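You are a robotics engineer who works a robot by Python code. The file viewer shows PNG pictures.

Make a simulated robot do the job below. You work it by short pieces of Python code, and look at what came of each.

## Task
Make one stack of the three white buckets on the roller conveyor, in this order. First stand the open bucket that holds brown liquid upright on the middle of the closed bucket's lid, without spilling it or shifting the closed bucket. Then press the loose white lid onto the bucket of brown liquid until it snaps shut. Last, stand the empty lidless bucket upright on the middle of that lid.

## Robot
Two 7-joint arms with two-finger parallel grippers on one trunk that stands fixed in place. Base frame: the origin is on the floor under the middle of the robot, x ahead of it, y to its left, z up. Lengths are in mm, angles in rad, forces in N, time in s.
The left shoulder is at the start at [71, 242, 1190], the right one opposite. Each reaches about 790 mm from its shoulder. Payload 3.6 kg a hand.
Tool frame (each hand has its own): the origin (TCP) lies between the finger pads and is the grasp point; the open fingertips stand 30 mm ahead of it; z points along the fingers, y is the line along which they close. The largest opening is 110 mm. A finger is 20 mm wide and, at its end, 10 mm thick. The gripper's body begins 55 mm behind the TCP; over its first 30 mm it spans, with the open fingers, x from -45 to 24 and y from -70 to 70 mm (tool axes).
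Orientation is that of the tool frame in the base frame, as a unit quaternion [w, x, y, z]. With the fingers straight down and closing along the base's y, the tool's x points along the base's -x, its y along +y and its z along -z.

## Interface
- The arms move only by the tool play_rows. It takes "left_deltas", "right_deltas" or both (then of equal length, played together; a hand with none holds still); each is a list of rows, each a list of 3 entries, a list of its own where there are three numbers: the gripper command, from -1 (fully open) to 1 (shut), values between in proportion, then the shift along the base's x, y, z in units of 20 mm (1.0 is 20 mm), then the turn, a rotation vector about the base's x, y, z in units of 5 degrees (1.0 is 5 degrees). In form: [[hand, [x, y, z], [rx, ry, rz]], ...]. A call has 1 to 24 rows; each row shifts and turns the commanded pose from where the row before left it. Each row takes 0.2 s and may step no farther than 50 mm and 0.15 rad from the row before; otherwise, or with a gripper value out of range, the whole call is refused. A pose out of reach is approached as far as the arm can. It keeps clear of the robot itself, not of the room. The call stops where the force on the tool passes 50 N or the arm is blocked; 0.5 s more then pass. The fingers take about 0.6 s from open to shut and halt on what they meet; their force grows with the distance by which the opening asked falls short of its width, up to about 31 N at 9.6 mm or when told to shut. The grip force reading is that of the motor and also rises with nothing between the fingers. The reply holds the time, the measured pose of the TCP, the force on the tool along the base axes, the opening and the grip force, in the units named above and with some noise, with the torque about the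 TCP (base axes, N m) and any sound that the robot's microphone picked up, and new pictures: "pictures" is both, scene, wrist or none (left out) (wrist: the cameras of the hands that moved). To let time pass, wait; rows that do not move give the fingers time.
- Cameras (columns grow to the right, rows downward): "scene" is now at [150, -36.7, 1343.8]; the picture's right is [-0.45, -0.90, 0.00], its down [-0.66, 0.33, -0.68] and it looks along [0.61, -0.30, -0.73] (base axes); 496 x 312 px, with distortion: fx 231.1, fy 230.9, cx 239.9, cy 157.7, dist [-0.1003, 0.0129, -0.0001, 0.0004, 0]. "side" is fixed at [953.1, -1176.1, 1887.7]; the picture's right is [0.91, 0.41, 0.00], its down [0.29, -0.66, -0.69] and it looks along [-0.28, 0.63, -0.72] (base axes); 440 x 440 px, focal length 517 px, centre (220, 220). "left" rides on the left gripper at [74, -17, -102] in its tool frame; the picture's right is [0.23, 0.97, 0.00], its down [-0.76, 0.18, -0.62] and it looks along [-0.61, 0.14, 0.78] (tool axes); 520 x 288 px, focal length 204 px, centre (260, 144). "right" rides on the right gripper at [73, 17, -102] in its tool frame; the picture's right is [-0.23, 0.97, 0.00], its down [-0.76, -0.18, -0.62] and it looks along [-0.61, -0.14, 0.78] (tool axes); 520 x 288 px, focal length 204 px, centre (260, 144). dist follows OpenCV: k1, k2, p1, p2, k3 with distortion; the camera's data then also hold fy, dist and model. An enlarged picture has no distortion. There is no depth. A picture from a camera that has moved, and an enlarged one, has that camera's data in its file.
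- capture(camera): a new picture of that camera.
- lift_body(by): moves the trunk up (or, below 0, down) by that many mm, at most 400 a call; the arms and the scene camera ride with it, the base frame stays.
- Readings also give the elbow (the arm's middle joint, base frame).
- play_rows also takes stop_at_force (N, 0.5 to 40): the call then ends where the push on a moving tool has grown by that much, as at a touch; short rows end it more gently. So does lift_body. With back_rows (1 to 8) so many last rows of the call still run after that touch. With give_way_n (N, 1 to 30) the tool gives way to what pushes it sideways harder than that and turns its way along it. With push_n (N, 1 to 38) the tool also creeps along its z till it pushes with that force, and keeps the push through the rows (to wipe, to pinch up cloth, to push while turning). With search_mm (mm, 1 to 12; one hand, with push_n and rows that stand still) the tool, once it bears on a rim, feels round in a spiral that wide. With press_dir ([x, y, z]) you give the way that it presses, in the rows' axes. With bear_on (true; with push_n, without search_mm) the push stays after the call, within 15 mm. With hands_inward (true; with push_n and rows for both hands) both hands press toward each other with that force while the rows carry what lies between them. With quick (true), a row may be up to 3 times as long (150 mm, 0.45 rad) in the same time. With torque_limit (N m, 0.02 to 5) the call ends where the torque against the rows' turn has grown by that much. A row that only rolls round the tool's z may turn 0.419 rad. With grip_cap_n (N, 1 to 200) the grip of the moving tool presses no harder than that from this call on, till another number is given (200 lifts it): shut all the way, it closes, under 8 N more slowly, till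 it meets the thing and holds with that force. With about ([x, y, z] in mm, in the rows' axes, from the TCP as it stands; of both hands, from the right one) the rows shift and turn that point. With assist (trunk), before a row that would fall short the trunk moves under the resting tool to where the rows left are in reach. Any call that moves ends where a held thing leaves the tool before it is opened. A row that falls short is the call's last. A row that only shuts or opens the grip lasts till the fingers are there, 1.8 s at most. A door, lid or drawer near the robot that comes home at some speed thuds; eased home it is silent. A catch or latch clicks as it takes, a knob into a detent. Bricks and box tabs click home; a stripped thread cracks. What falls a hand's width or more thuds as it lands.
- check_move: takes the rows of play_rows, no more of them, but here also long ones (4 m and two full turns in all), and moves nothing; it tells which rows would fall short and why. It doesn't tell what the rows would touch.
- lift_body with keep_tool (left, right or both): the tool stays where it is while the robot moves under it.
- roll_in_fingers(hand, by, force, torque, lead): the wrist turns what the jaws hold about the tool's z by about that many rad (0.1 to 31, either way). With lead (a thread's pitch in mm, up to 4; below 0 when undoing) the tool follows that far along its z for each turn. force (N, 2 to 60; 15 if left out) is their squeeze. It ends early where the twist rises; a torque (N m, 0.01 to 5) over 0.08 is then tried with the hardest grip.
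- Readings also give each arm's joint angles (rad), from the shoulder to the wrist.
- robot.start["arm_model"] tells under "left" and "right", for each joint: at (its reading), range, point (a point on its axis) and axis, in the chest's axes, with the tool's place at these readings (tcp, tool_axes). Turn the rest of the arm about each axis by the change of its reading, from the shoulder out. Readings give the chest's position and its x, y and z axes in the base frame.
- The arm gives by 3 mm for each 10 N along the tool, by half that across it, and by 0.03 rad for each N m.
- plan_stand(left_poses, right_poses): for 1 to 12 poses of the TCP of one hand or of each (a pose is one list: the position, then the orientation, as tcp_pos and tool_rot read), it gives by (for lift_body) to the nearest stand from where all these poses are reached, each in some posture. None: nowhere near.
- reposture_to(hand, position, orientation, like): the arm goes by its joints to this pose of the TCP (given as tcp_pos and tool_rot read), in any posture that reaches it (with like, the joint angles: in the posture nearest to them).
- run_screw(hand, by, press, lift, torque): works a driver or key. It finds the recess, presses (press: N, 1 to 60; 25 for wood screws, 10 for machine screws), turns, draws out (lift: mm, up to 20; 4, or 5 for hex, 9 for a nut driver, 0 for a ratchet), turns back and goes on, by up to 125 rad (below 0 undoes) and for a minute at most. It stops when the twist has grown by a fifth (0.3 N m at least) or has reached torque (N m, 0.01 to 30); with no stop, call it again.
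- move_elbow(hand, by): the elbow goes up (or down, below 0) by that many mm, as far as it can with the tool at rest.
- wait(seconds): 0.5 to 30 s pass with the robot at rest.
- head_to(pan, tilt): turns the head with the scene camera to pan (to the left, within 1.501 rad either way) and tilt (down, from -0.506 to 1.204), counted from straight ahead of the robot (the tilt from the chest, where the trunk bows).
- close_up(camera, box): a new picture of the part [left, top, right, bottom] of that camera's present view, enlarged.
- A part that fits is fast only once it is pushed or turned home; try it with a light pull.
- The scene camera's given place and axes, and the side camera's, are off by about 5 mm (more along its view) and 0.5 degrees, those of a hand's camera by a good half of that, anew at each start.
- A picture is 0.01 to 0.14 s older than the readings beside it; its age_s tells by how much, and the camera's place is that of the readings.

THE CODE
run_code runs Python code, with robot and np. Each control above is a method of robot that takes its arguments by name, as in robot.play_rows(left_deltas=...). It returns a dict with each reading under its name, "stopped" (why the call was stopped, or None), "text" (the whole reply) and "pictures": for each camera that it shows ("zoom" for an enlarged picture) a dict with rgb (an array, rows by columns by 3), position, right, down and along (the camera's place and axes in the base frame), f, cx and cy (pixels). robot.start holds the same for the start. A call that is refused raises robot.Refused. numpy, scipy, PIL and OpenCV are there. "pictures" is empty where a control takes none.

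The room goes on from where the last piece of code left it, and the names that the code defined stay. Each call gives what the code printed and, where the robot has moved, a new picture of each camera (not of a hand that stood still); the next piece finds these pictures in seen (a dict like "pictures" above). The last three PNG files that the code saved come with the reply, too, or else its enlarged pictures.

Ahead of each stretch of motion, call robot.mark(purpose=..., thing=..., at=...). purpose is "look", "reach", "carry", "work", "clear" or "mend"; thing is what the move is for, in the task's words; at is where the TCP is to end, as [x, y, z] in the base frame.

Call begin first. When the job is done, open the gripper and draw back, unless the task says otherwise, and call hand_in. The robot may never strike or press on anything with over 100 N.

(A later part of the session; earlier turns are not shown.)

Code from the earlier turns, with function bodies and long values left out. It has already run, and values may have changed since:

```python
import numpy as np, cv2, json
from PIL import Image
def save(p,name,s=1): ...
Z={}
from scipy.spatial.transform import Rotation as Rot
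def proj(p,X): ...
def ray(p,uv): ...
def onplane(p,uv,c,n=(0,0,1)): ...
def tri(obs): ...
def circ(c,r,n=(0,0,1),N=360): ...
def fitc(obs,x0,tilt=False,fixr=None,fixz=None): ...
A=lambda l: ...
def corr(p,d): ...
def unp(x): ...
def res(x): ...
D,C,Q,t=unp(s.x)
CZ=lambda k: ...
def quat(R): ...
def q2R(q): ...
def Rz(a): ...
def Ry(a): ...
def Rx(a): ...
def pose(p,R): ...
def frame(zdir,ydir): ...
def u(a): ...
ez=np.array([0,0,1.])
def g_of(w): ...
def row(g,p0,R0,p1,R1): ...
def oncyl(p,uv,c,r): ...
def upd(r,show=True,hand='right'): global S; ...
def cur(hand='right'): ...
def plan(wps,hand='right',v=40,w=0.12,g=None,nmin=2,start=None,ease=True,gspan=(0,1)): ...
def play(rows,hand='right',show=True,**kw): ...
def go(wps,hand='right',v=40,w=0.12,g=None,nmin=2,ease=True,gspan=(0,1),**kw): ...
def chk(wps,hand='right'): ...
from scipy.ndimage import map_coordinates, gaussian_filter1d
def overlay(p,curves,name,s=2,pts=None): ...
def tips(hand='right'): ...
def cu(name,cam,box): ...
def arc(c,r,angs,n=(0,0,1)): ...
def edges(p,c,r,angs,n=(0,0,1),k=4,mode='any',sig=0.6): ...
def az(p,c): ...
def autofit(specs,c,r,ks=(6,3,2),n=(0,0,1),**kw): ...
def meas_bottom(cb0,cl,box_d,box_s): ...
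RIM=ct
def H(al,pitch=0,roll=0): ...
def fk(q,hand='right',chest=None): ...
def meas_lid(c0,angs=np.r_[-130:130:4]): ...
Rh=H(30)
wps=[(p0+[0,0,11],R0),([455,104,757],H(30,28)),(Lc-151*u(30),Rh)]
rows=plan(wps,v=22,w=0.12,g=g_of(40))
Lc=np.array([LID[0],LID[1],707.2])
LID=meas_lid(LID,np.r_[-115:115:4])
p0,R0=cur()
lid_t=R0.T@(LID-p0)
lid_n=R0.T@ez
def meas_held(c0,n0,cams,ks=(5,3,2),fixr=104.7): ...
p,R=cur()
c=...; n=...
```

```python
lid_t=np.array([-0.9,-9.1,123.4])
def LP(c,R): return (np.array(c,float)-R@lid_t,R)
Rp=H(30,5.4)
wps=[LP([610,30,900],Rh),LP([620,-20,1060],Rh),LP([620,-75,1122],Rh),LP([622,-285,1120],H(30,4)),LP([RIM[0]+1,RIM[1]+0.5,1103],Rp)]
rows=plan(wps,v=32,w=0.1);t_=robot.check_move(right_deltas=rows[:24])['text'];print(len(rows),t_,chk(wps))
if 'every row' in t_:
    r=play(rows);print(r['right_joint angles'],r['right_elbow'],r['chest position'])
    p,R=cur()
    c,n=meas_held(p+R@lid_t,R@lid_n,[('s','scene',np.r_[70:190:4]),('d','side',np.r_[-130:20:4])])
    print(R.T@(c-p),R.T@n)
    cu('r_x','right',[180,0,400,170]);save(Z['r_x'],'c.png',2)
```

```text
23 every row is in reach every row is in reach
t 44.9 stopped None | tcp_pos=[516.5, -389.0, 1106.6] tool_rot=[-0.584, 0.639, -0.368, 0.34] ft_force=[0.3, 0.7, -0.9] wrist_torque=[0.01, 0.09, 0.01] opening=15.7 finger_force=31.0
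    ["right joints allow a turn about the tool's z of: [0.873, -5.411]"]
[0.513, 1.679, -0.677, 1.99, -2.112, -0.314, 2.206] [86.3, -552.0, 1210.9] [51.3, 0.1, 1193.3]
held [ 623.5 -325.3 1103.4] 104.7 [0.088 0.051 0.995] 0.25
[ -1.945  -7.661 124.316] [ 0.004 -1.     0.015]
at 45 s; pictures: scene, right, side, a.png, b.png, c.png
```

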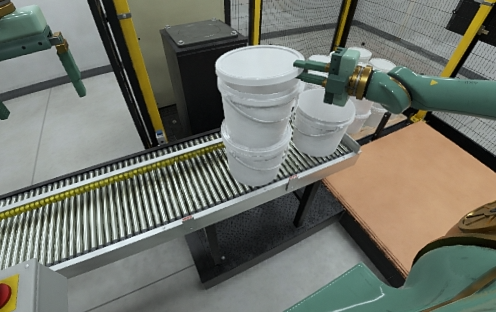

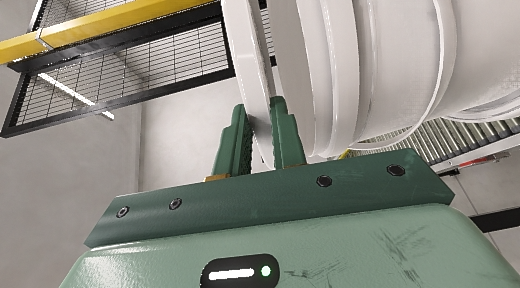

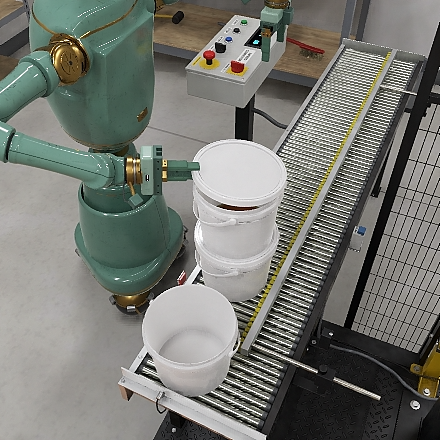

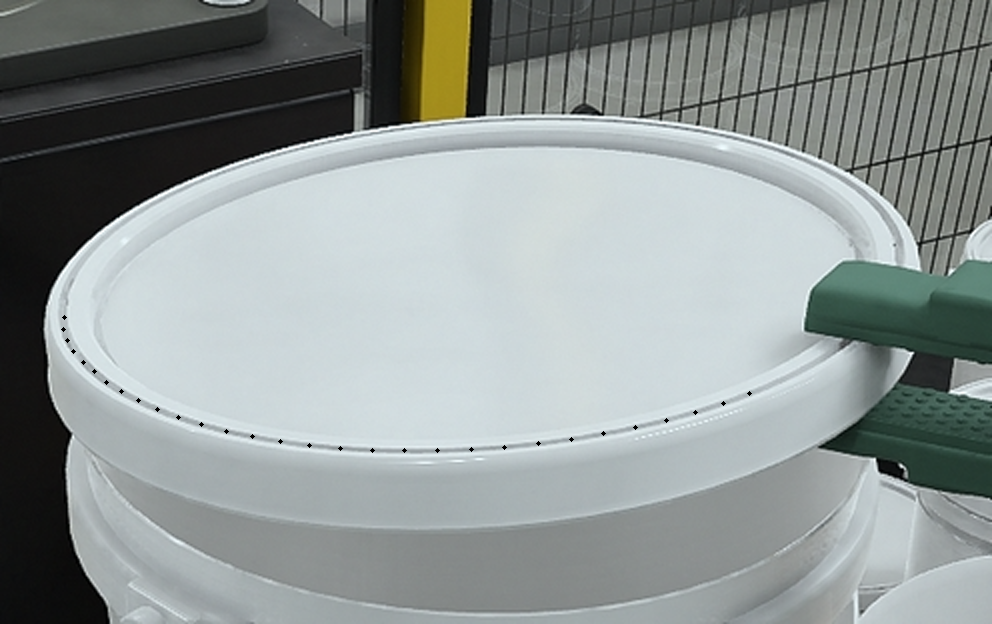

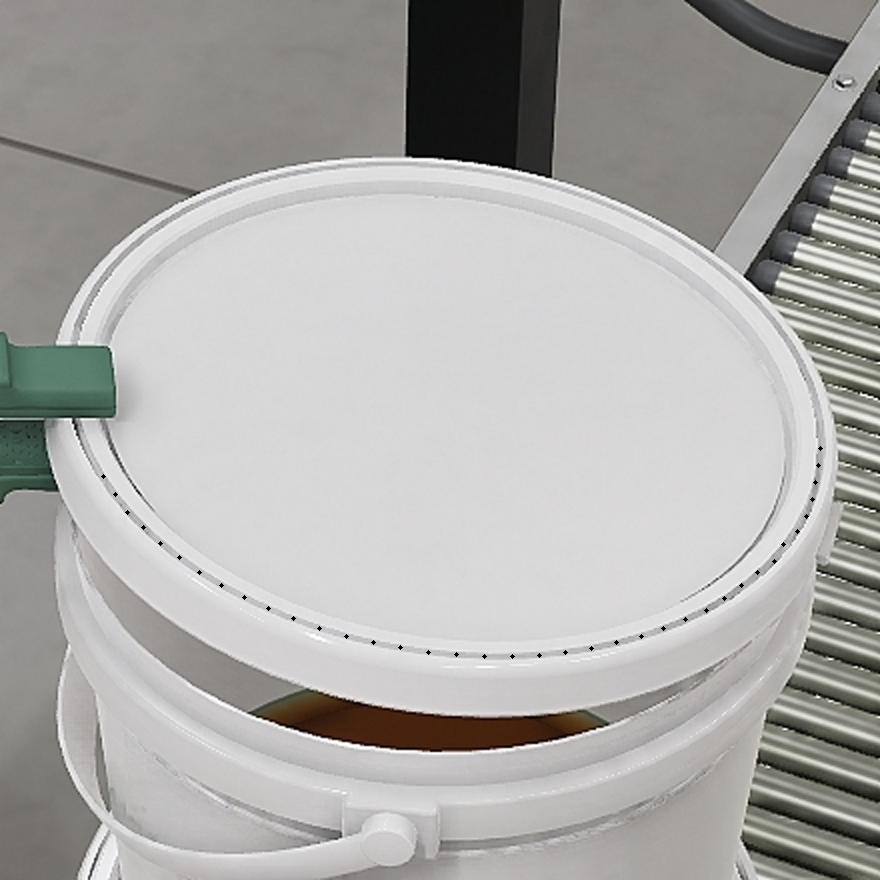

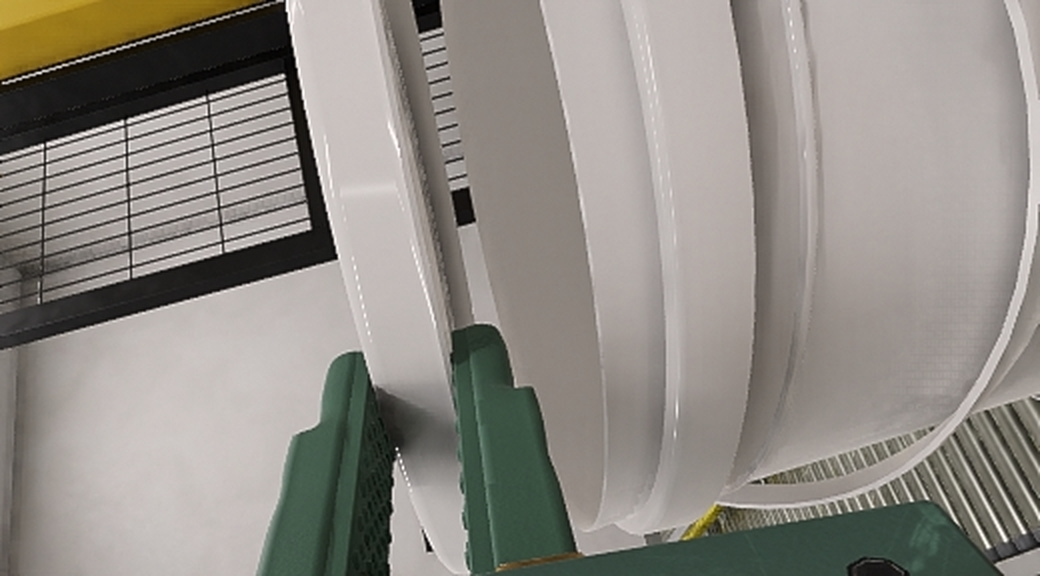

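```python
pd2,ps2=CZ('d_b2'),CZ('s_b2')
sp_d=[(pd2,np.r_[72:150:3,172:195:3],'fall'),(pd2,np.r_[268:314:3],'rise')]
sp_s=[(ps2,np.r_[-45:58:3],'fall')]
print('side only',autofit(sp_d,RIM,103,ks=(3,2),fixz=1067.9)[:4])
print('scene only',autofit(sp_s,RIM,103,ks=(3,2),fixz=1067.9,fixr=103.3)[:4])
pdh,psh=CZ('d_held'),CZ('s_held')
o_d=edges(pdh,RIM,102.7,np.r_[228:312:3],k=3,mode='rise');o_s=edges(psh,RIM,102.7,np.r_[95:205:3],k=3,mode='rise')
for nm,p_,o in(('d',pdh,o_d),('s',psh,o_s)):
    print(nm,(np.linalg.norm(onplane(p_,o,RIM)-RIM,axis=1)).round(1))
print('near edges',fitc([(pdh,o_d),(psh,o_s)],[*RIM,103]),fitc([(pdh,o_d),(psh,o_s)],[*RIM,103],fixr=102.6))
pr=seen['right']
cu('r_x2','right',[200,0,400,170])
pr=Z['r_x2']
overlay(pr,[circ(RIM,103,N=180),circ(c-17*n,109,n,N=180)],'a.png',2)
overlay(pdh,[circ(RIM,103,N=180),circ(c-17*n,109,n,N=180)],'b.png',2)
overlay(psh,[circ(RIM,103,N=180),circ(c-17*n,109,n,N=180)],'c.png',2)
print(c-17*n, (c-17*n-RIM)@u(30),(c-17*n-RIM)@u(120))
```

```text
side only (array([ 621.8, -327. , 1067.9]), np.float64(102.9), array([0., 0., 1.]), 0.21)
scene only (array([ 622.1, -326.4, 1067.9]), 103.3, array([0., 0., 1.]), 0.22)
d [103.  103.2 103.1 103.4 103.3 103.2 103.1 103.2 103.2 103.2 103.2 103.2 103.3 103.  103.1 103.  103.2 103.  103.1 103.  103.  103.  103.  103.1 103.  103.
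 102.8 102.9]
s [103.3 103.1 103.2 103.4 103.5 103.4 103.6 103.5 103.7 103.6 103.7 103.7 103.6 103.7 103.6 103.6 103.6 103.7 103.6 103.6 103.6 103.6 103.6 103.7 103.5 103.6
 103.5 103.5 103.5 103.3 103.4 103.3 103.3 103.1 103.  102.8 102.7]
near edges (array([ 622.1, -326.7, 1067.6]), np.float64(102.9), array([0., 0., 1.]), 0.15) (array([ 622.1, -326.8, 1067.3]), 102.6, array([0., 0., 1.]), 0.16)
[ 622.004 -326.167 1086.485] 0.14675902085821782 0.6461940805955467
at 45 s; pictures: a.png, b.png, c.png
```

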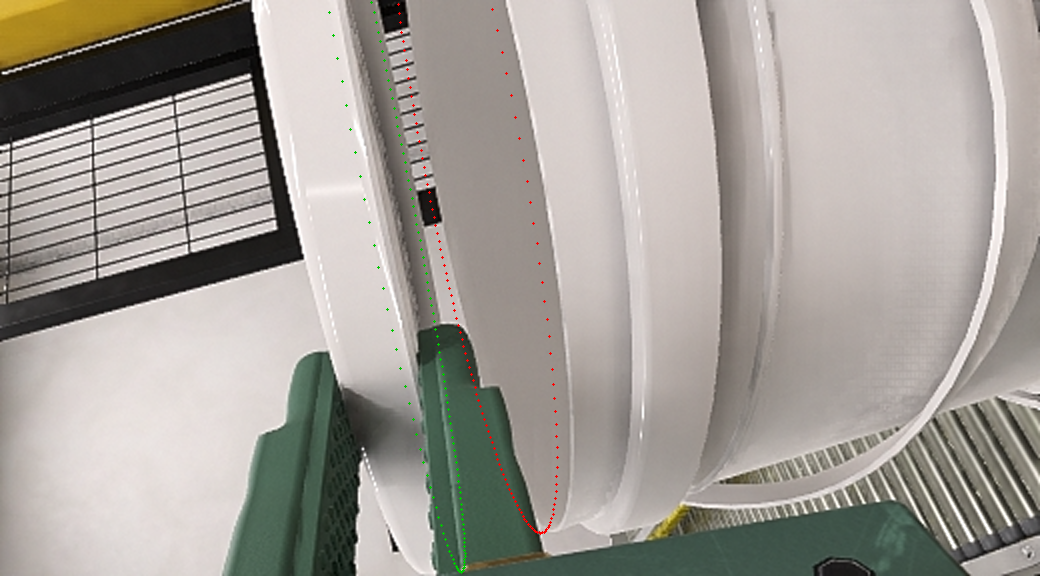

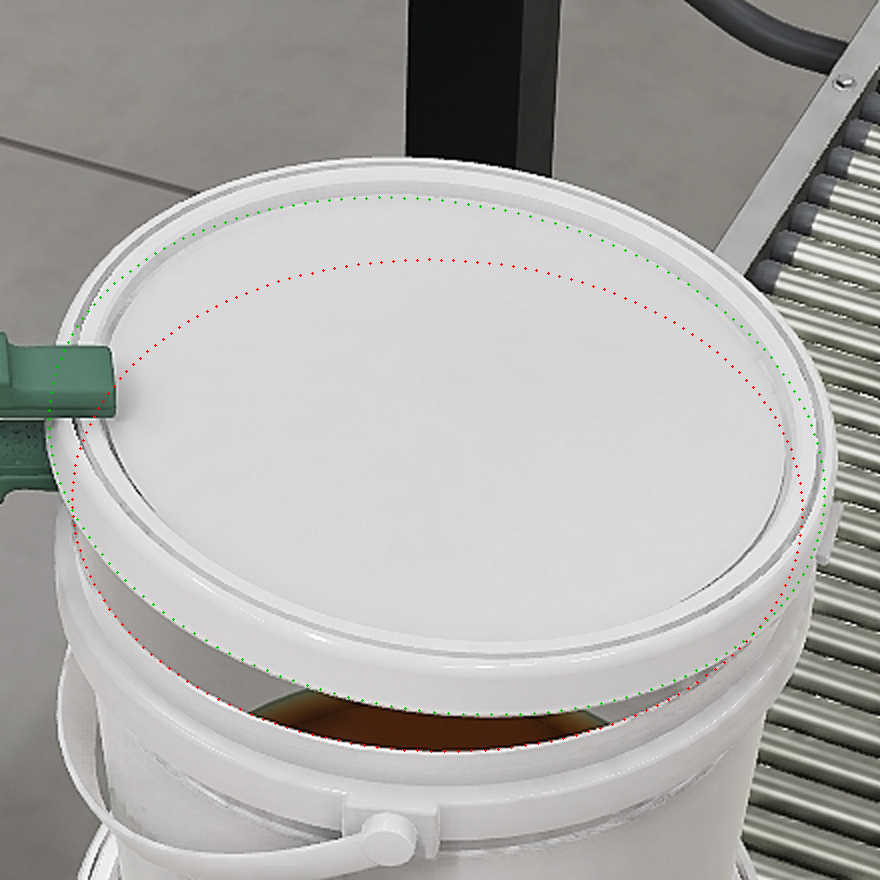

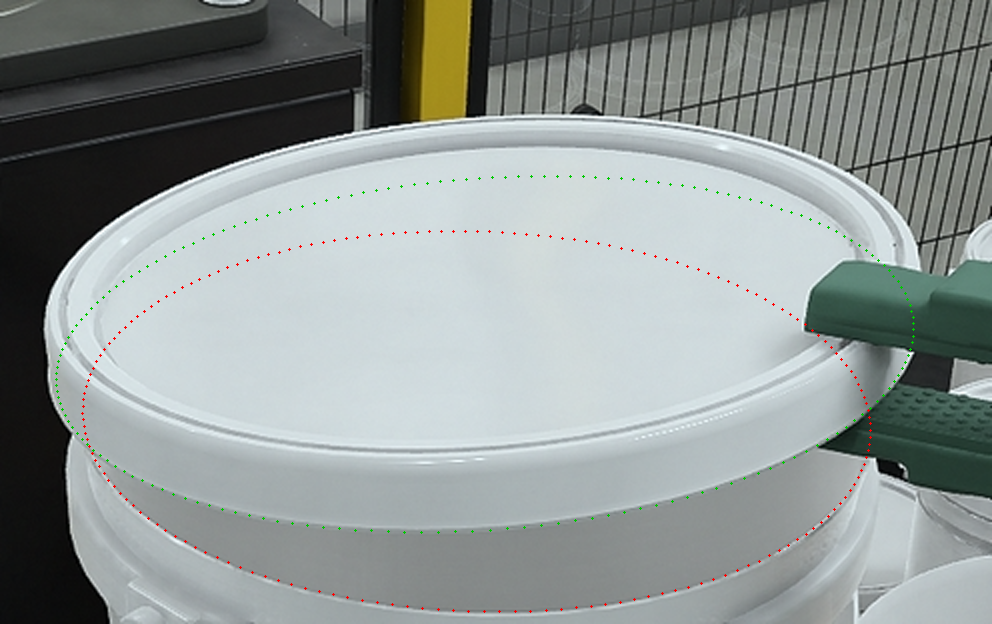

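```python
RIM=np.array([622.0,-326.8,1067.7])
lid_t=R.T@(c-p);lid_n=R.T@n
d=1.0*u(30)-0.55*u(120)
rows=[[1,[d[0]/20,d[1]/20,-3/20],[0,0,0]]]+[[1,[0,0,-a/20],[0,0,0]] for a in (3,3,2,2,1.5)]
play(rows,stop_at_force=3)
p,R=cur()
c,n=meas_held(p+R@lid_t,R@lid_n,[('s','scene',np.r_[70:190:4]),('d','side',np.r_[-130:20:4])])
print(R.T@(c-p),R.T@n,c-17*n,(c-17*n-RIM)@u(30),(c-17*n-RIM)@u(120))
cu('r_x','right',[180,0,400,170]);save(Z['r_x'],'c.png',2)
```

```text
t 47.3 stopped None | tcp_pos=[516.6, -387.3, 1091.7] tool_rot=[-0.583, 0.64, -0.37, 0.339] ft_force=[0.2, -0.1, -0.1] wrist_torque=[-0.04, 0.06, 0.01] opening=15.7 finger_force=31.2
    ["right joints allow a turn about the tool's z of: [0.873, -5.236]"]
held [ 624.6 -325.1 1089. ] 104.7 [0.088 0.055 0.995] 0.24
[ -0.302  -8.725 124.354] [-0.002 -1.     0.012] [ 623.104 -326.035 1072.085] 1.3385920457780496 0.1105094338950631
at 47 s; pictures: scene, right, side, a.png, b.png, c.png
```

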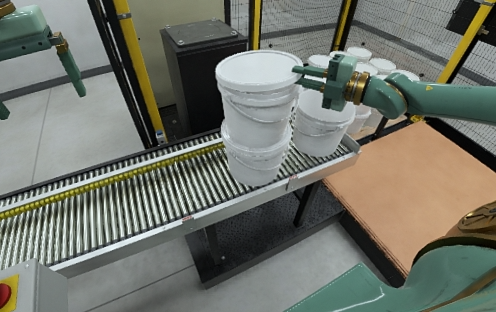

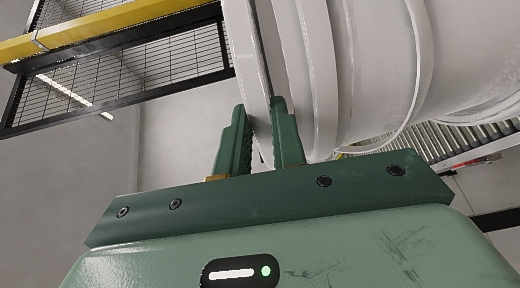

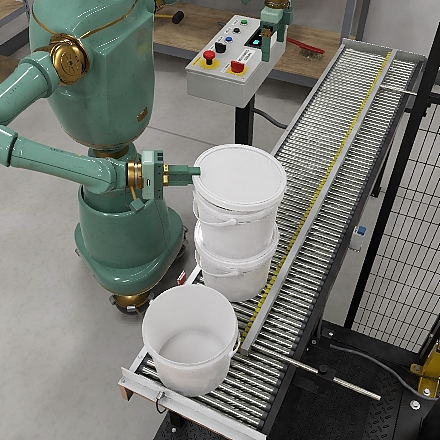

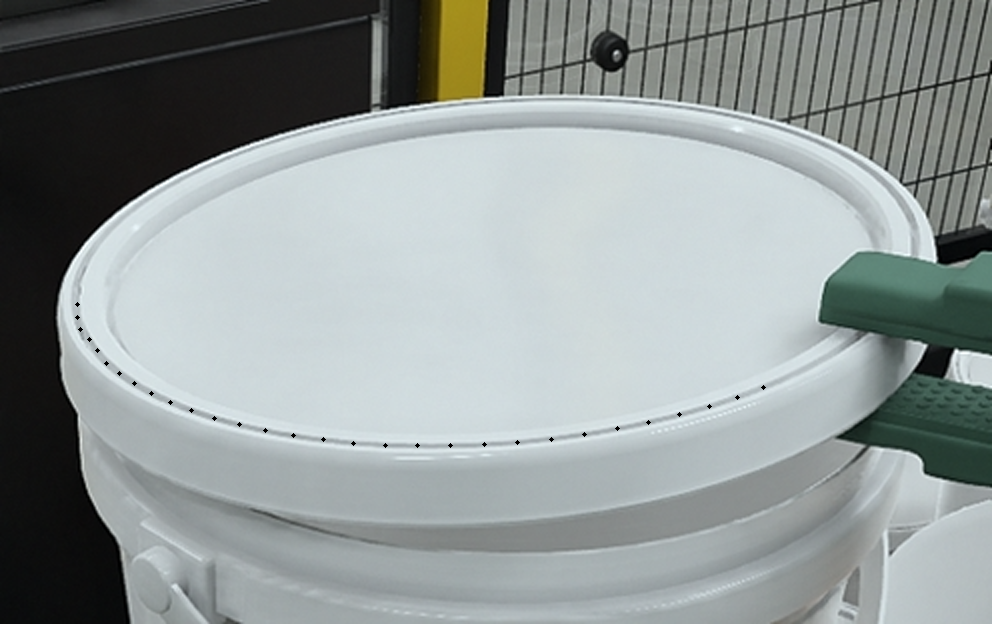

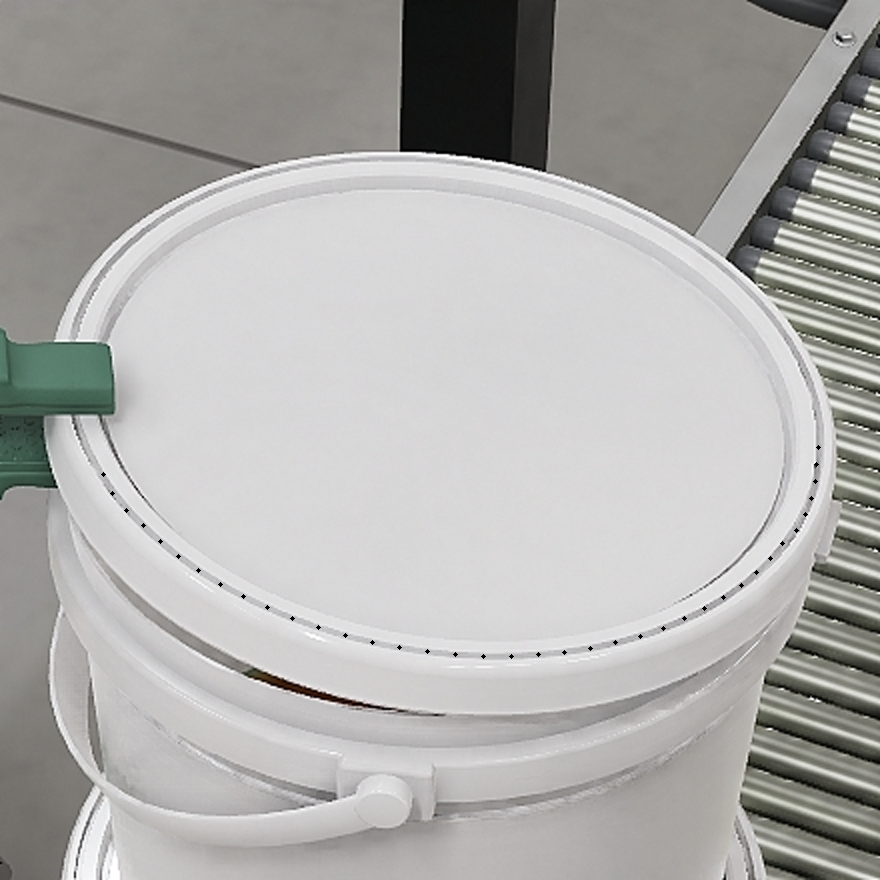

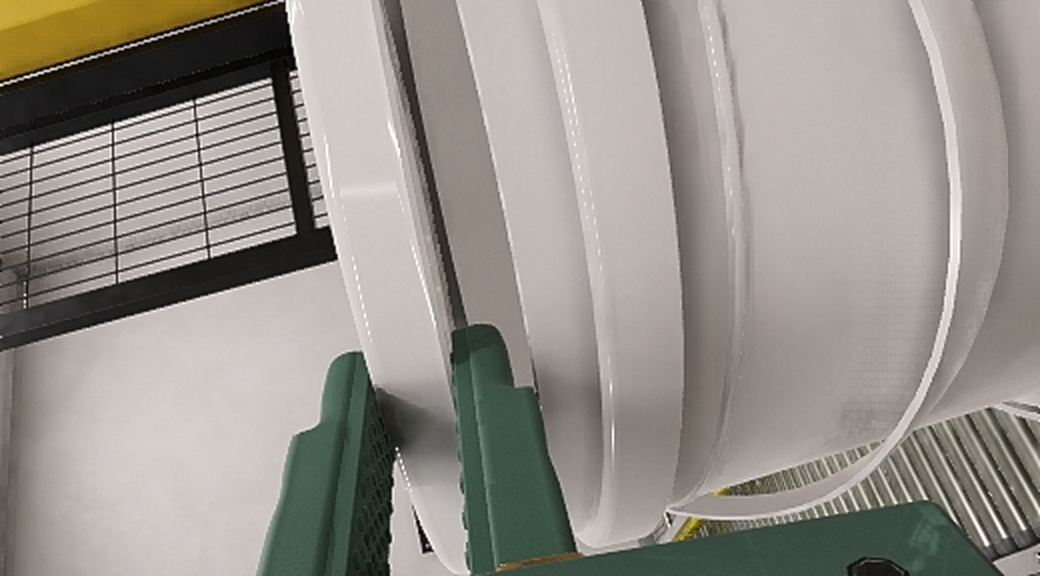

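```python
p0,R0=cur();g=g_of(22)
robot.mark(purpose='clear',thing='loose white lid',at=[float(v) for v in p0-27*u(30)])
rows=[[g,[0,0,0],[0,0,0]],[g,[0,0,0],[0,0,0]]]+[[g,[float(v) for v in (-a*u(30)-[0,0,a/20])/20],[0,0,0]] for a in (1.5,2.5,3,3,3,3,3,4,4)]
play(rows,stop_at_force=5)
cu('s_x','scene',[210,40,320,125]);save(Z['s_x'],'a.png',2)
cu('d_x','side',[180,140,295,240]);save(Z['d_x'],'b.png',2)
cu('r_x','right',[180,0,400,170]);save(Z['r_x'],'c.png',2)
```

```text
t 50.0 stopped None | tcp_pos=[494.0, -400.3, 1091.0] tool_rot=[-0.583, 0.639, -0.37, 0.339] ft_force=[-0.3, 0.1, 0.0] wrist_torque=[-0.01, -0.01, -0.04] opening=21.7 finger_force=0.0
    ["right joints allow a turn about the tool's z of: [0.873, -5.411]"]
at 50 s; pictures: scene, right, side, a.png, b.png, c.png
```

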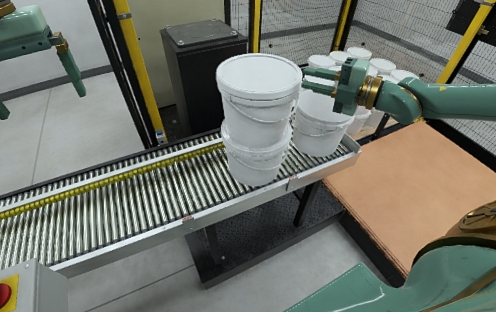

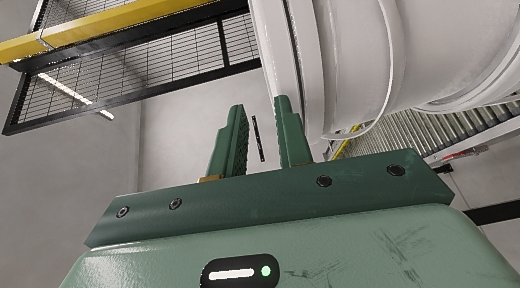

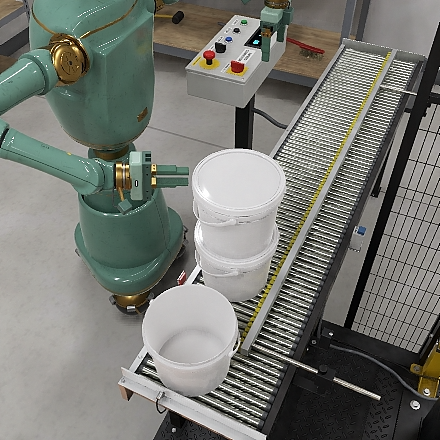

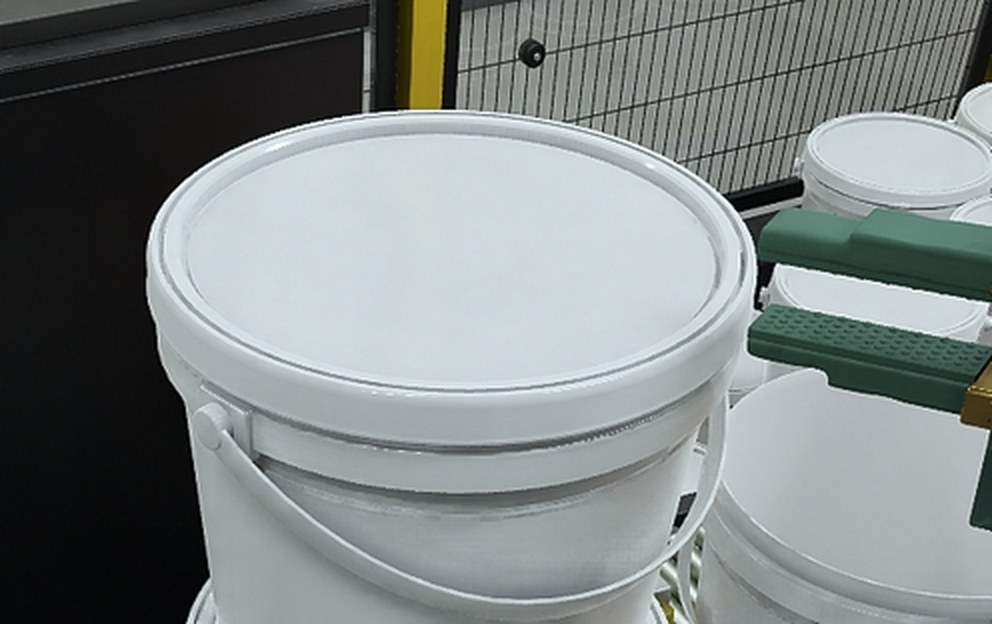

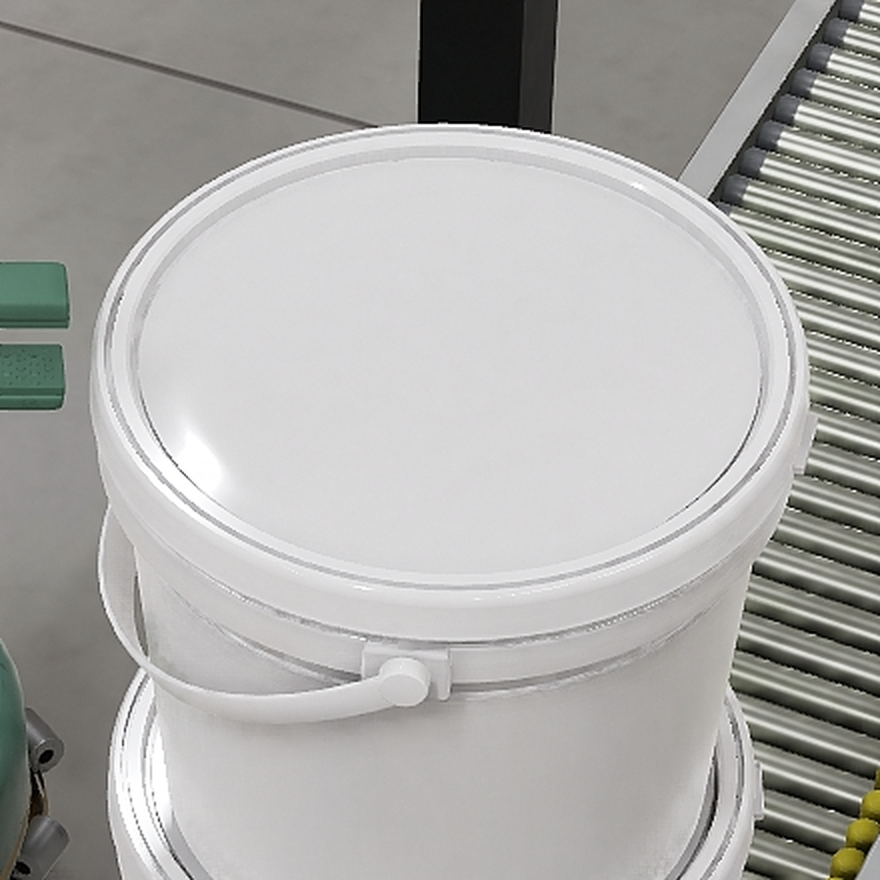

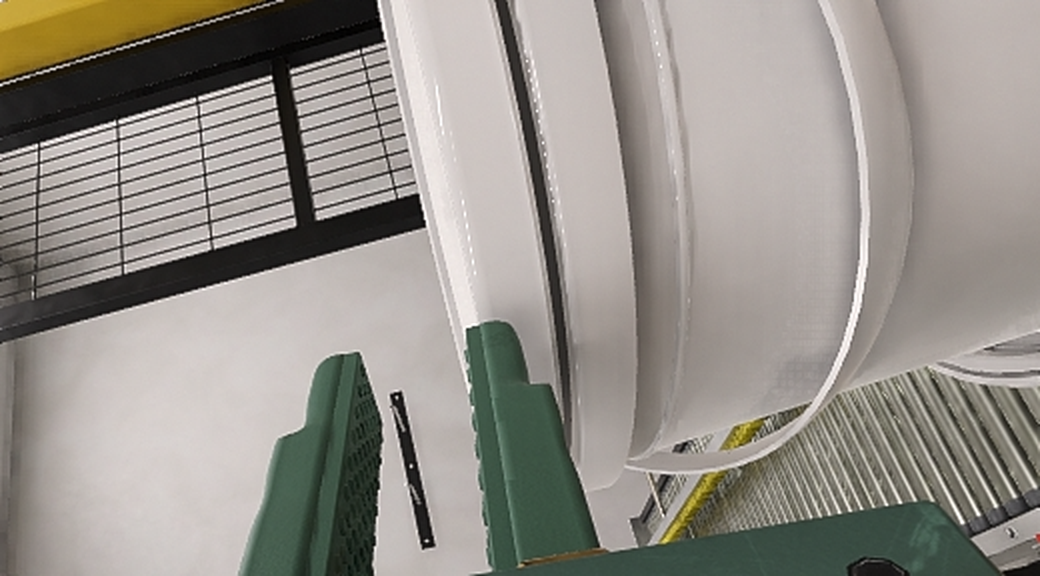

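```python
c,n=meas_held(RIM+[0,0,8],ez,[('s','scene',np.r_[70:225:4]),('d','side',np.r_[-150:20:4])])
LIDpre=c
Rq=H(0,82)
tip=np.array([c[0],c[1],c[2]-3.5])
pq=tip-30*Rq[:,2]+[0,0,1.5]
p0,R0=cur()
wps=[(p0+[4,2,45],H(27,22)),([560,-365,1145],H(14,55)),(pq+[0,0,12],Rq)]
rows=plan(wps,v=30,w=0.13,g=1);t_=robot.check_move(right_deltas=rows)['text'];print(len(rows),t_,pq)
if 'every row' in t_ and np.linalg.norm((c-RIM)[:2])<2.5 and np.linalg.norm(n[:2])<0.02:
    robot.mark(purpose='reach',thing='loose white lid',at=[float(v) for v in pq])
    r=play(rows);print(r['right_joint angles'],r['right_elbow'])
```

```text
held [ 622.1 -326.3 1074.5] 104.7 [0.003 0.    1.   ] 0.32
14 right hand would fall short: row 7, 8, 9, 10, 11, 12, 13, 14 (row 7: joint 2, 7 at its end (1 is at the shoulder); short by 14.0 mm and 0.105 rad; another posture of the arm reaches the last pose; with assist the robot looks for a place from which the rows are in reach) [ 617.925 -326.3   1102.208]
at 50 s; pictures: scene, side, a.png, b.png
```

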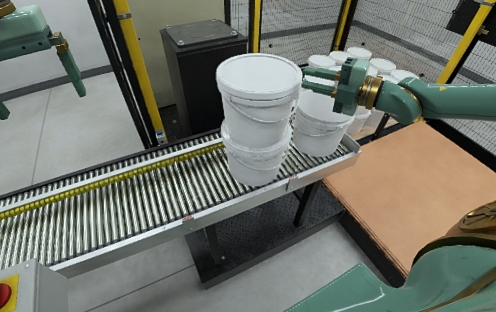

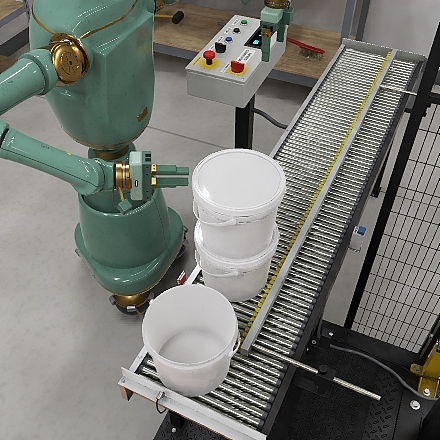

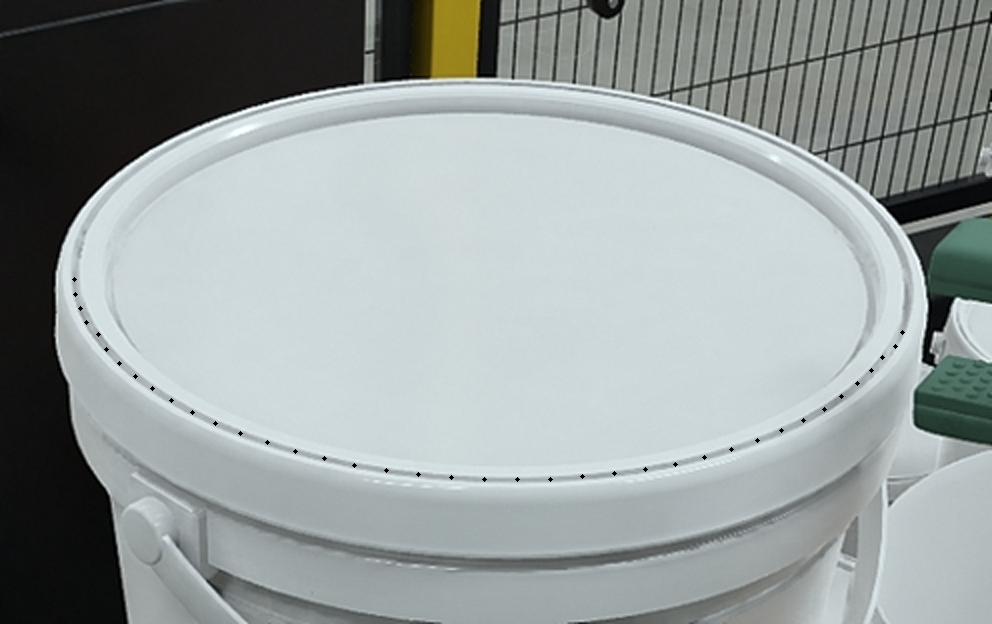

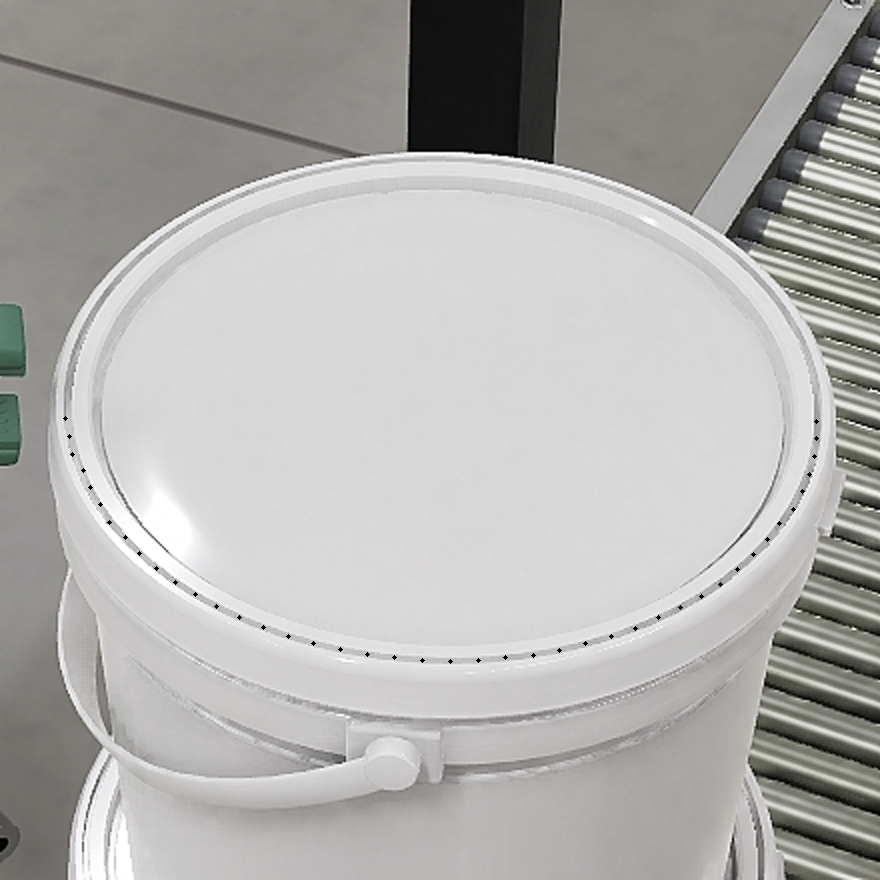

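```python
Rq=H(-12,82)
pq=tip-30*Rq[:,2]+[0,0,1.5]
wps=[(p0+[6,6,30],H(22,4)),([535,-365,1145],H(0,8)),([585,-340,1145],H(-12,42)),(pq+[0,0,12],Rq)]
rows=plan(wps,v=30,w=0.13,g=1);t_=robot.check_move(right_deltas=rows)['text'];print(len(rows),t_,pq)
print(chk(wps+[(pq-[0,0,15],Rq)]))
def clearance(rows,cen,rad,ztop,extra=None):
    p,R=cur();m=[]
    pts=[[x,y,z] for x in(-45,0,24) for y in(-62,0,62) for z in(-55,-100)]+[[x,y,30] for x in(-10,10) for y in(-22,22)]+[[73+a,17+b,-108+c_] for a in(-18,22) for b in(-20,20) for c_ in(-20,18)]
    pts=np.array(pts,float)
    for g_,d,w in rows:
        p=p+np.array(d)*20;R=Rot.from_rotvec(np.radians(np.array(w)*5)).as_matrix()@R
        X=p+pts@R.T;dr=np.linalg.norm(X[:,:2]-cen[:2],axis=1)-rad;dz=X[:,2]-ztop
        m.append(round(float(np.min(np.where((dr>0)&(dz>0),np.hypot(dr,dz),np.maximum(dr,dz))))))
    return m
cl_=clearance(rows,RIM,112,1077);print(cl_)
if 'every row' in t_ and min(cl_[:-2])>5:
    robot.mark(purpose='reach',thing='loose white lid',at=[float(v) for v in pq])
    r=play(rows);print(r['right_joint angles'],r['right_elbow'])
```

```text
17 every row is in reach [ 618.016 -325.432 1102.208]
every row is in reach
[6, 18, 30, 38, 42, 39, 37, 35, 33, 32, 31, 27, 23, 17, 11, 7, 4]
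t 54.0 stopped None | tcp_pos=[616.9, -326.4, 1113.7] tool_rot=[0.045, -0.629, 0.774, -0.052] ft_force=[-0.8, -0.6, 0.2] wrist_torque=[-0.01, 0.01, 0.0] opening=0.0 finger_force=24.5
    ["right joints allow a turn about the tool's z of: [3.491, -2.618]"]
[-0.867, 2.56, 0.85, 1.131, 2.557, -1.592, -0.539] [312.6, -391.6, 1319.6]
at 54 s; pictures: scene, right, side
```

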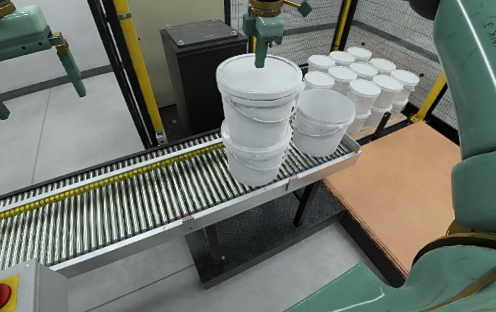

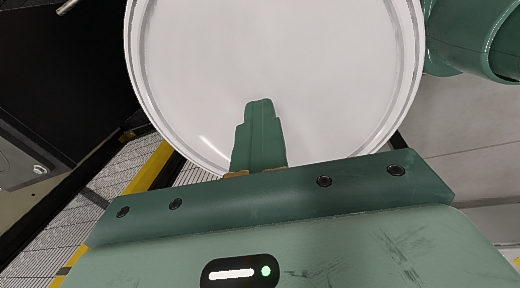

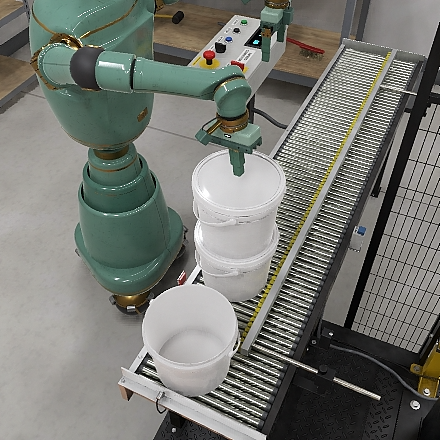

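```python
cu('s_prepress','scene',[225,80,290,120]);cu('d_prepress','side',[205,195,270,235])
robot.mark(purpose='work',thing='loose white lid',at=[float(v) for v in pq-[0,0,3]])
r=play([[1,[0,0,-3/20],[0,0,0]]]*8,stop_at_force=4)
if r['stopped']:
    r=play([[1,[0,0,0],[0,0,0]]]*7,push_n=36,press_dir=[0,0,-1])
    print(r['text'])
c,n=meas_held(LIDpre,ez,[('s','scene',np.r_[70:225:4]),('d','side',np.r_[-150:20:4])])
```

```text
t 55.9 stopped stopped in row 7 (right hand): the force on the tool changed by as much as was asked; the commanded pose now lies on the row's line, as far along as the tool got | tcp_pos=[620.1, -327.0, 1099.5] tool_rot=[0.045, -0.629, 0.774, -0.053] ft_force=[-0.4, -0.4, -0.5] wrist_torque=[-0.01, 0.05, 0.02] opening=0.0 finger_force=23.9
    ["right joints allow a turn about the tool's z of: [3.491, -2.618]", "stopped in row 7 (right hand): the force on the tool changed by as much as was asked; the commanded pose now lies on the row's line, as far along as the tool got"]
t 57.5 stopped None | tcp_pos=[616.7, -327.2, 1098.1] tool_rot=[0.049, -0.629, 0.773, -0.058] ft_force=[2.7, -3.3, 35.4] wrist_torque=[-0.14, 0.1, 0.01] opening=0.0 finger_force=24.1
    ["right joints allow a turn about the tool's z of: [3.491, -2.618]"]
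t: 57.5
left_tcp_pos: [536.7, 115.2, 1189.2]
left_tool_rot: [0.0, 0.0, 1.0, 0.0]
left_ft_force: [0.0, 0.0, -0.5]
left_mean force: [-0.09, -0.12, -0.11]
left_wrist_torque: [-0.01, 0.01, -0.02]
left_opening: 109.9
left_finger_force: 0.1
left_joint angles: [2.107, 0.353, -1.592, 1.257, 2.697, -2.246, 1.742]
left_elbow: [354.2, 322.8, 1306.6]
right_tcp_pos: [616.7, -327.2, 1098.1]
right_tool_rot: [0.049, -0.629, 0.773, -0.058]
right_ft_force: [2.7, -3.3, 35.4]
right_mean force: [2.86, -3.03, 27.09]
right_wrist_torque: [-0.14, 0.1, 0.01]
right_opening: 0.0
right_finger_force: 24.1
right_joint angles: [-0.92, 2.527, 0.913, 1.154, 2.47, -1.571, -0.518]
right_elbow: [315.4, -401.2, 1305.6]
right joints allow a turn about the tool's z of: [3.491, -2.618]
trunk travel left (down, up): [-307.0, 456.0]
chest position: [48.5, 1.1, 1193.5]
chest axes: [[0.9902, -0.0001, -0.1394], [0.0, 1.0, -0.0011], [0.1394, 0.0011, 0.9902]]
head pan, tilt: [-0.463, 0.824]
held [ 621.3 -325.7 1074.2] 104.7 [ 0.002 -0.     1.   ] 0.31
at 58 s; pictures: scene, right, side, a.png, b.png
```

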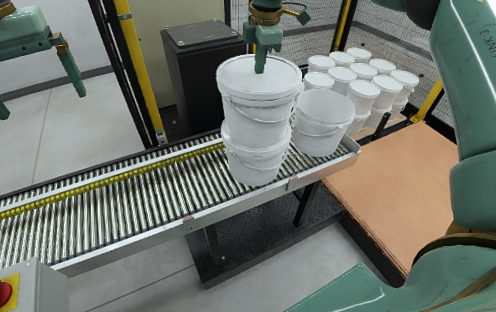

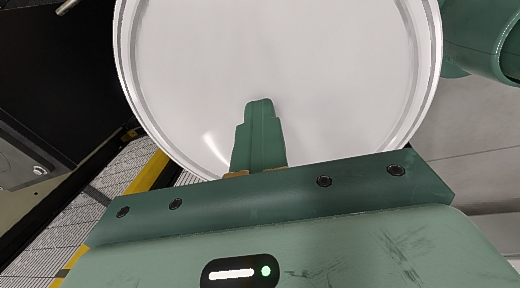

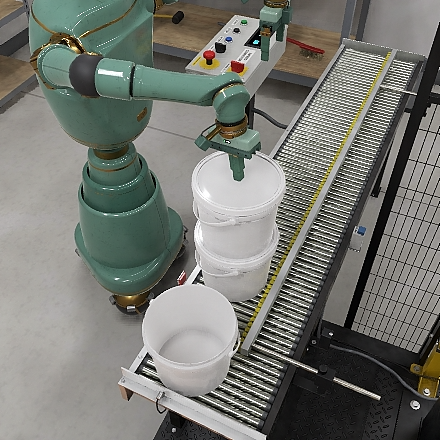

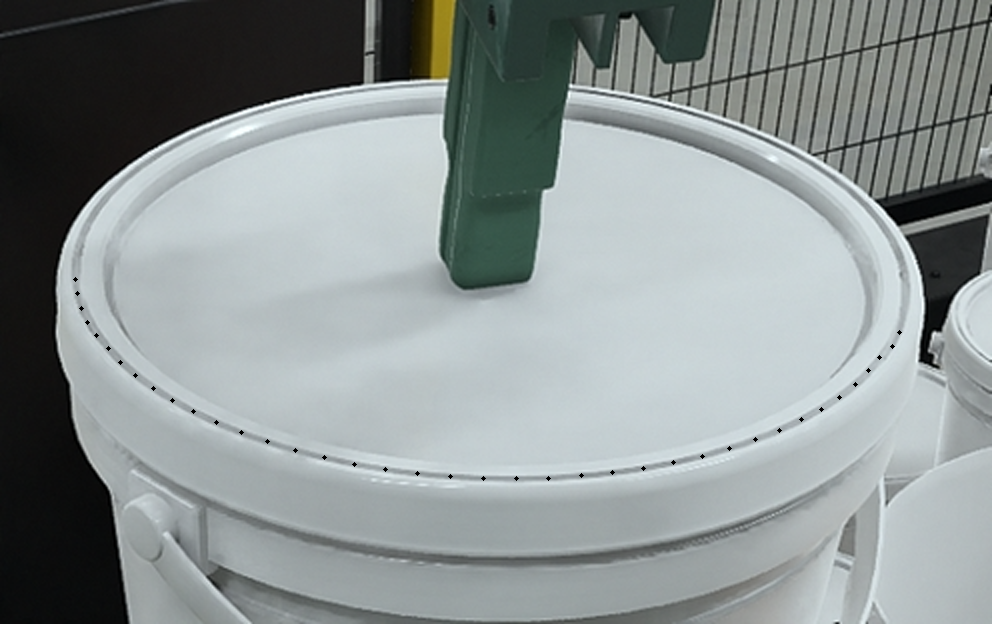

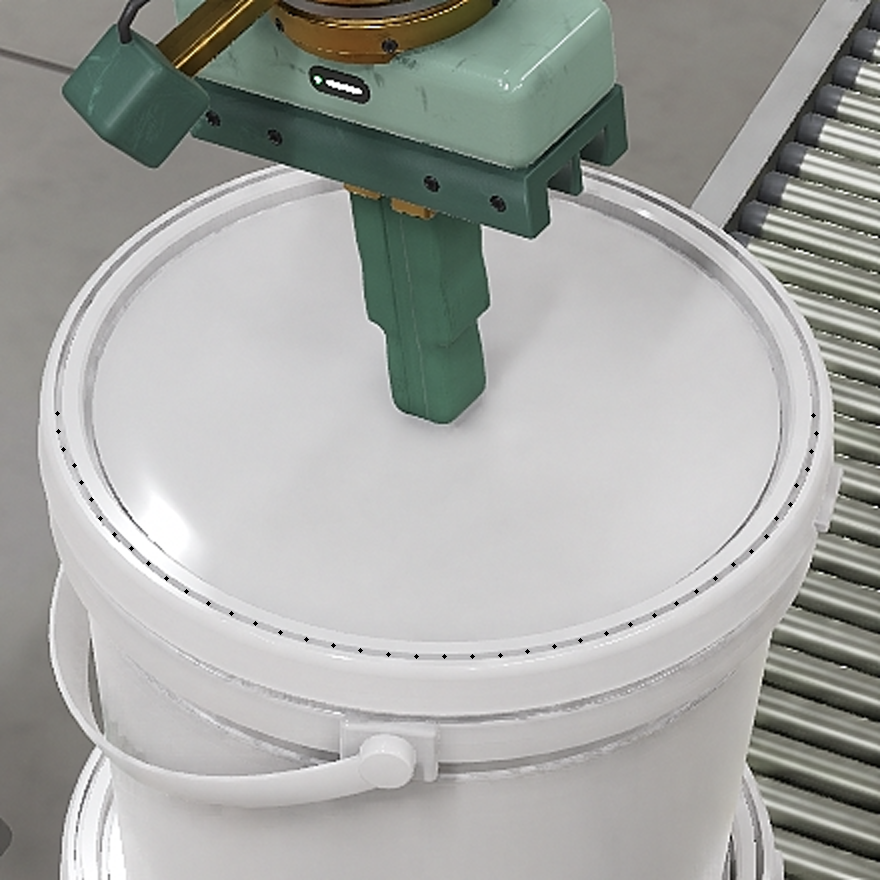

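```python
cu('s_post','scene',[225,80,290,120]);cu('d_post','side',[205,195,270,235]);cu('d_low','side',[205,248,270,288]);cu('s_low','scene',[222,138,287,178])
def unwrap(p,c,r,a0,a1,z0,z1,s=12):
    an=np.radians(np.linspace(a0,a1,300));zs=np.arange(z1,z0,-1/s)
    X=np.stack([c[0]+r*np.cos(an)[None,:]+0*zs[:,None],c[1]+r*np.sin(an)[None,:]+0*zs[:,None],zs[:,None]+0*an[None,:]],-1).reshape(-1,3)
    uv=proj(p,X)-.5;g=np.asarray(p['rgb']).astype(float).mean(2)
    return map_coordinates(g,[uv[:,1],uv[:,0]],order=3).reshape(len(zs),-1)
CL=np.array([621.3,-327.3,883])
def strip(items,name):
    ims=[np.clip((unwrap(CZ(k),c_,109,a0,a1,c_[2]-36,c_[2]+14)-110)*2,0,255) for k,c_,a0,a1 in items]
    im=np.hstack(ims).astype(np.uint8);im=np.dstack([im]*3).copy()
    for i in range(0,600,60):im[i,::6]=(255,0,0)
    Image.fromarray(im).save(name)
strip([('d_prepress',RIM,275,310),('d_post',RIM,275,310),('d_low',CL,275,310)],'a.png')
strip([('s_prepress',RIM,130,170),('s_post',RIM,130,170),('s_low',CL,130,170)],'b.png')
```

```text
at 58 s; pictures: a.png, b.png
```

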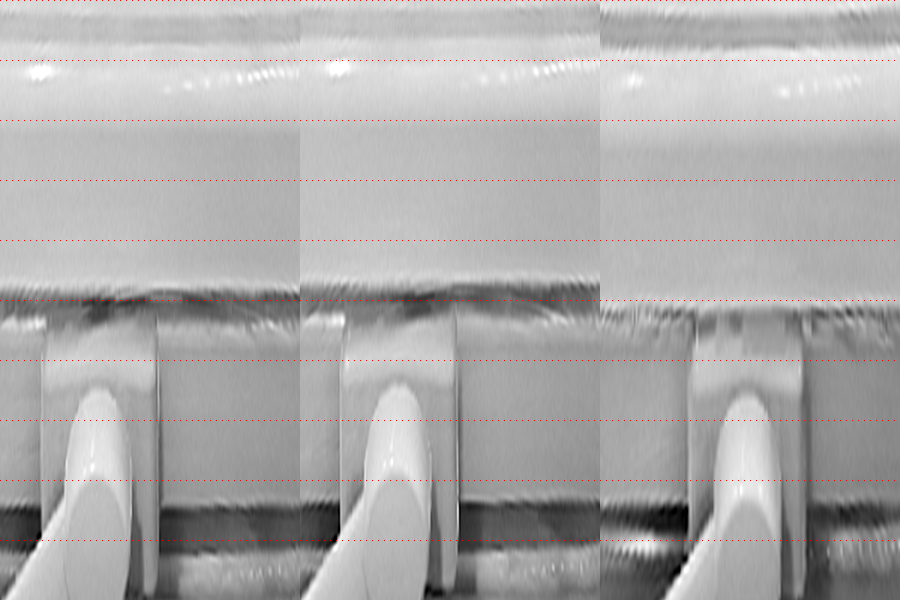

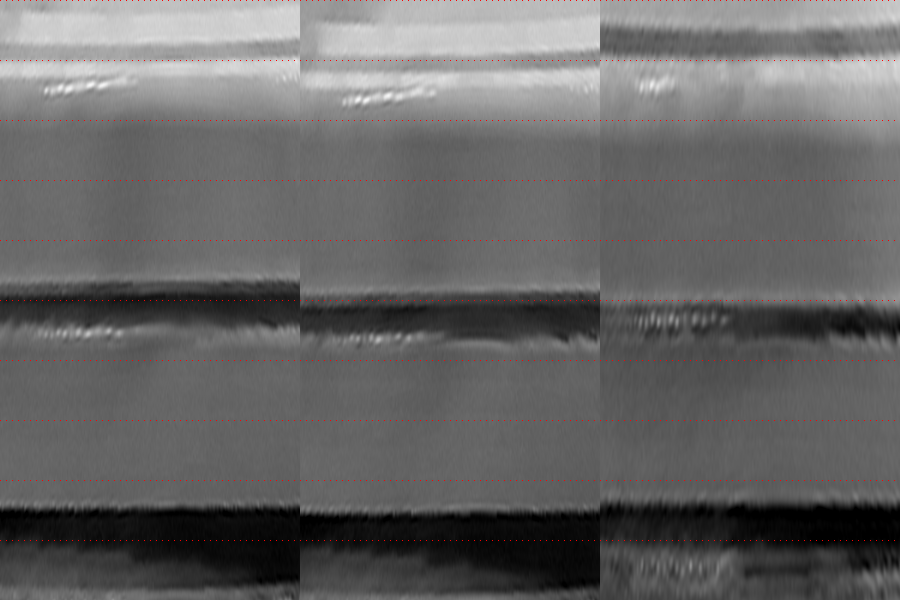

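```python
r=play([[1,[0,0,-1/20],[0,0,0]]]*3+[[1,[0,0,0],[0,0,0]]]*3)
print(r['right_mean force'],r['right_joint angles'])
def gapcheck(extra=()):
    cu('s_post','scene',[225,80,290,120]);cu('d_post','side',[205,195,270,235])
    strip([('d_prepress',RIM,275,310),('d_post',RIM,275,310),('d_low',CL,275,310)],'a.png')
    strip([('s_prepress',RIM,130,170),('s_post',RIM,130,170),('s_low',CL,130,170)],'b.png')
gapcheck()
```

```text
t 58.8 stopped None | tcp_pos=[616.5, -326.8, 1098.0] tool_rot=[0.049, -0.629, 0.773, -0.06] ft_force=[2.4, -5.1, 38.8] wrist_torque=[-0.14, 0.11, 0.01] opening=0.0 finger_force=23.7
    ["right joints allow a turn about the tool's z of: [3.491, -2.618]"]
[2.62, -5.07, 39.21] [-0.92, 2.529, 0.913, 1.154, 2.47, -1.569, -0.517]
at 59 s; pictures: scene, side, a.png, b.png
```

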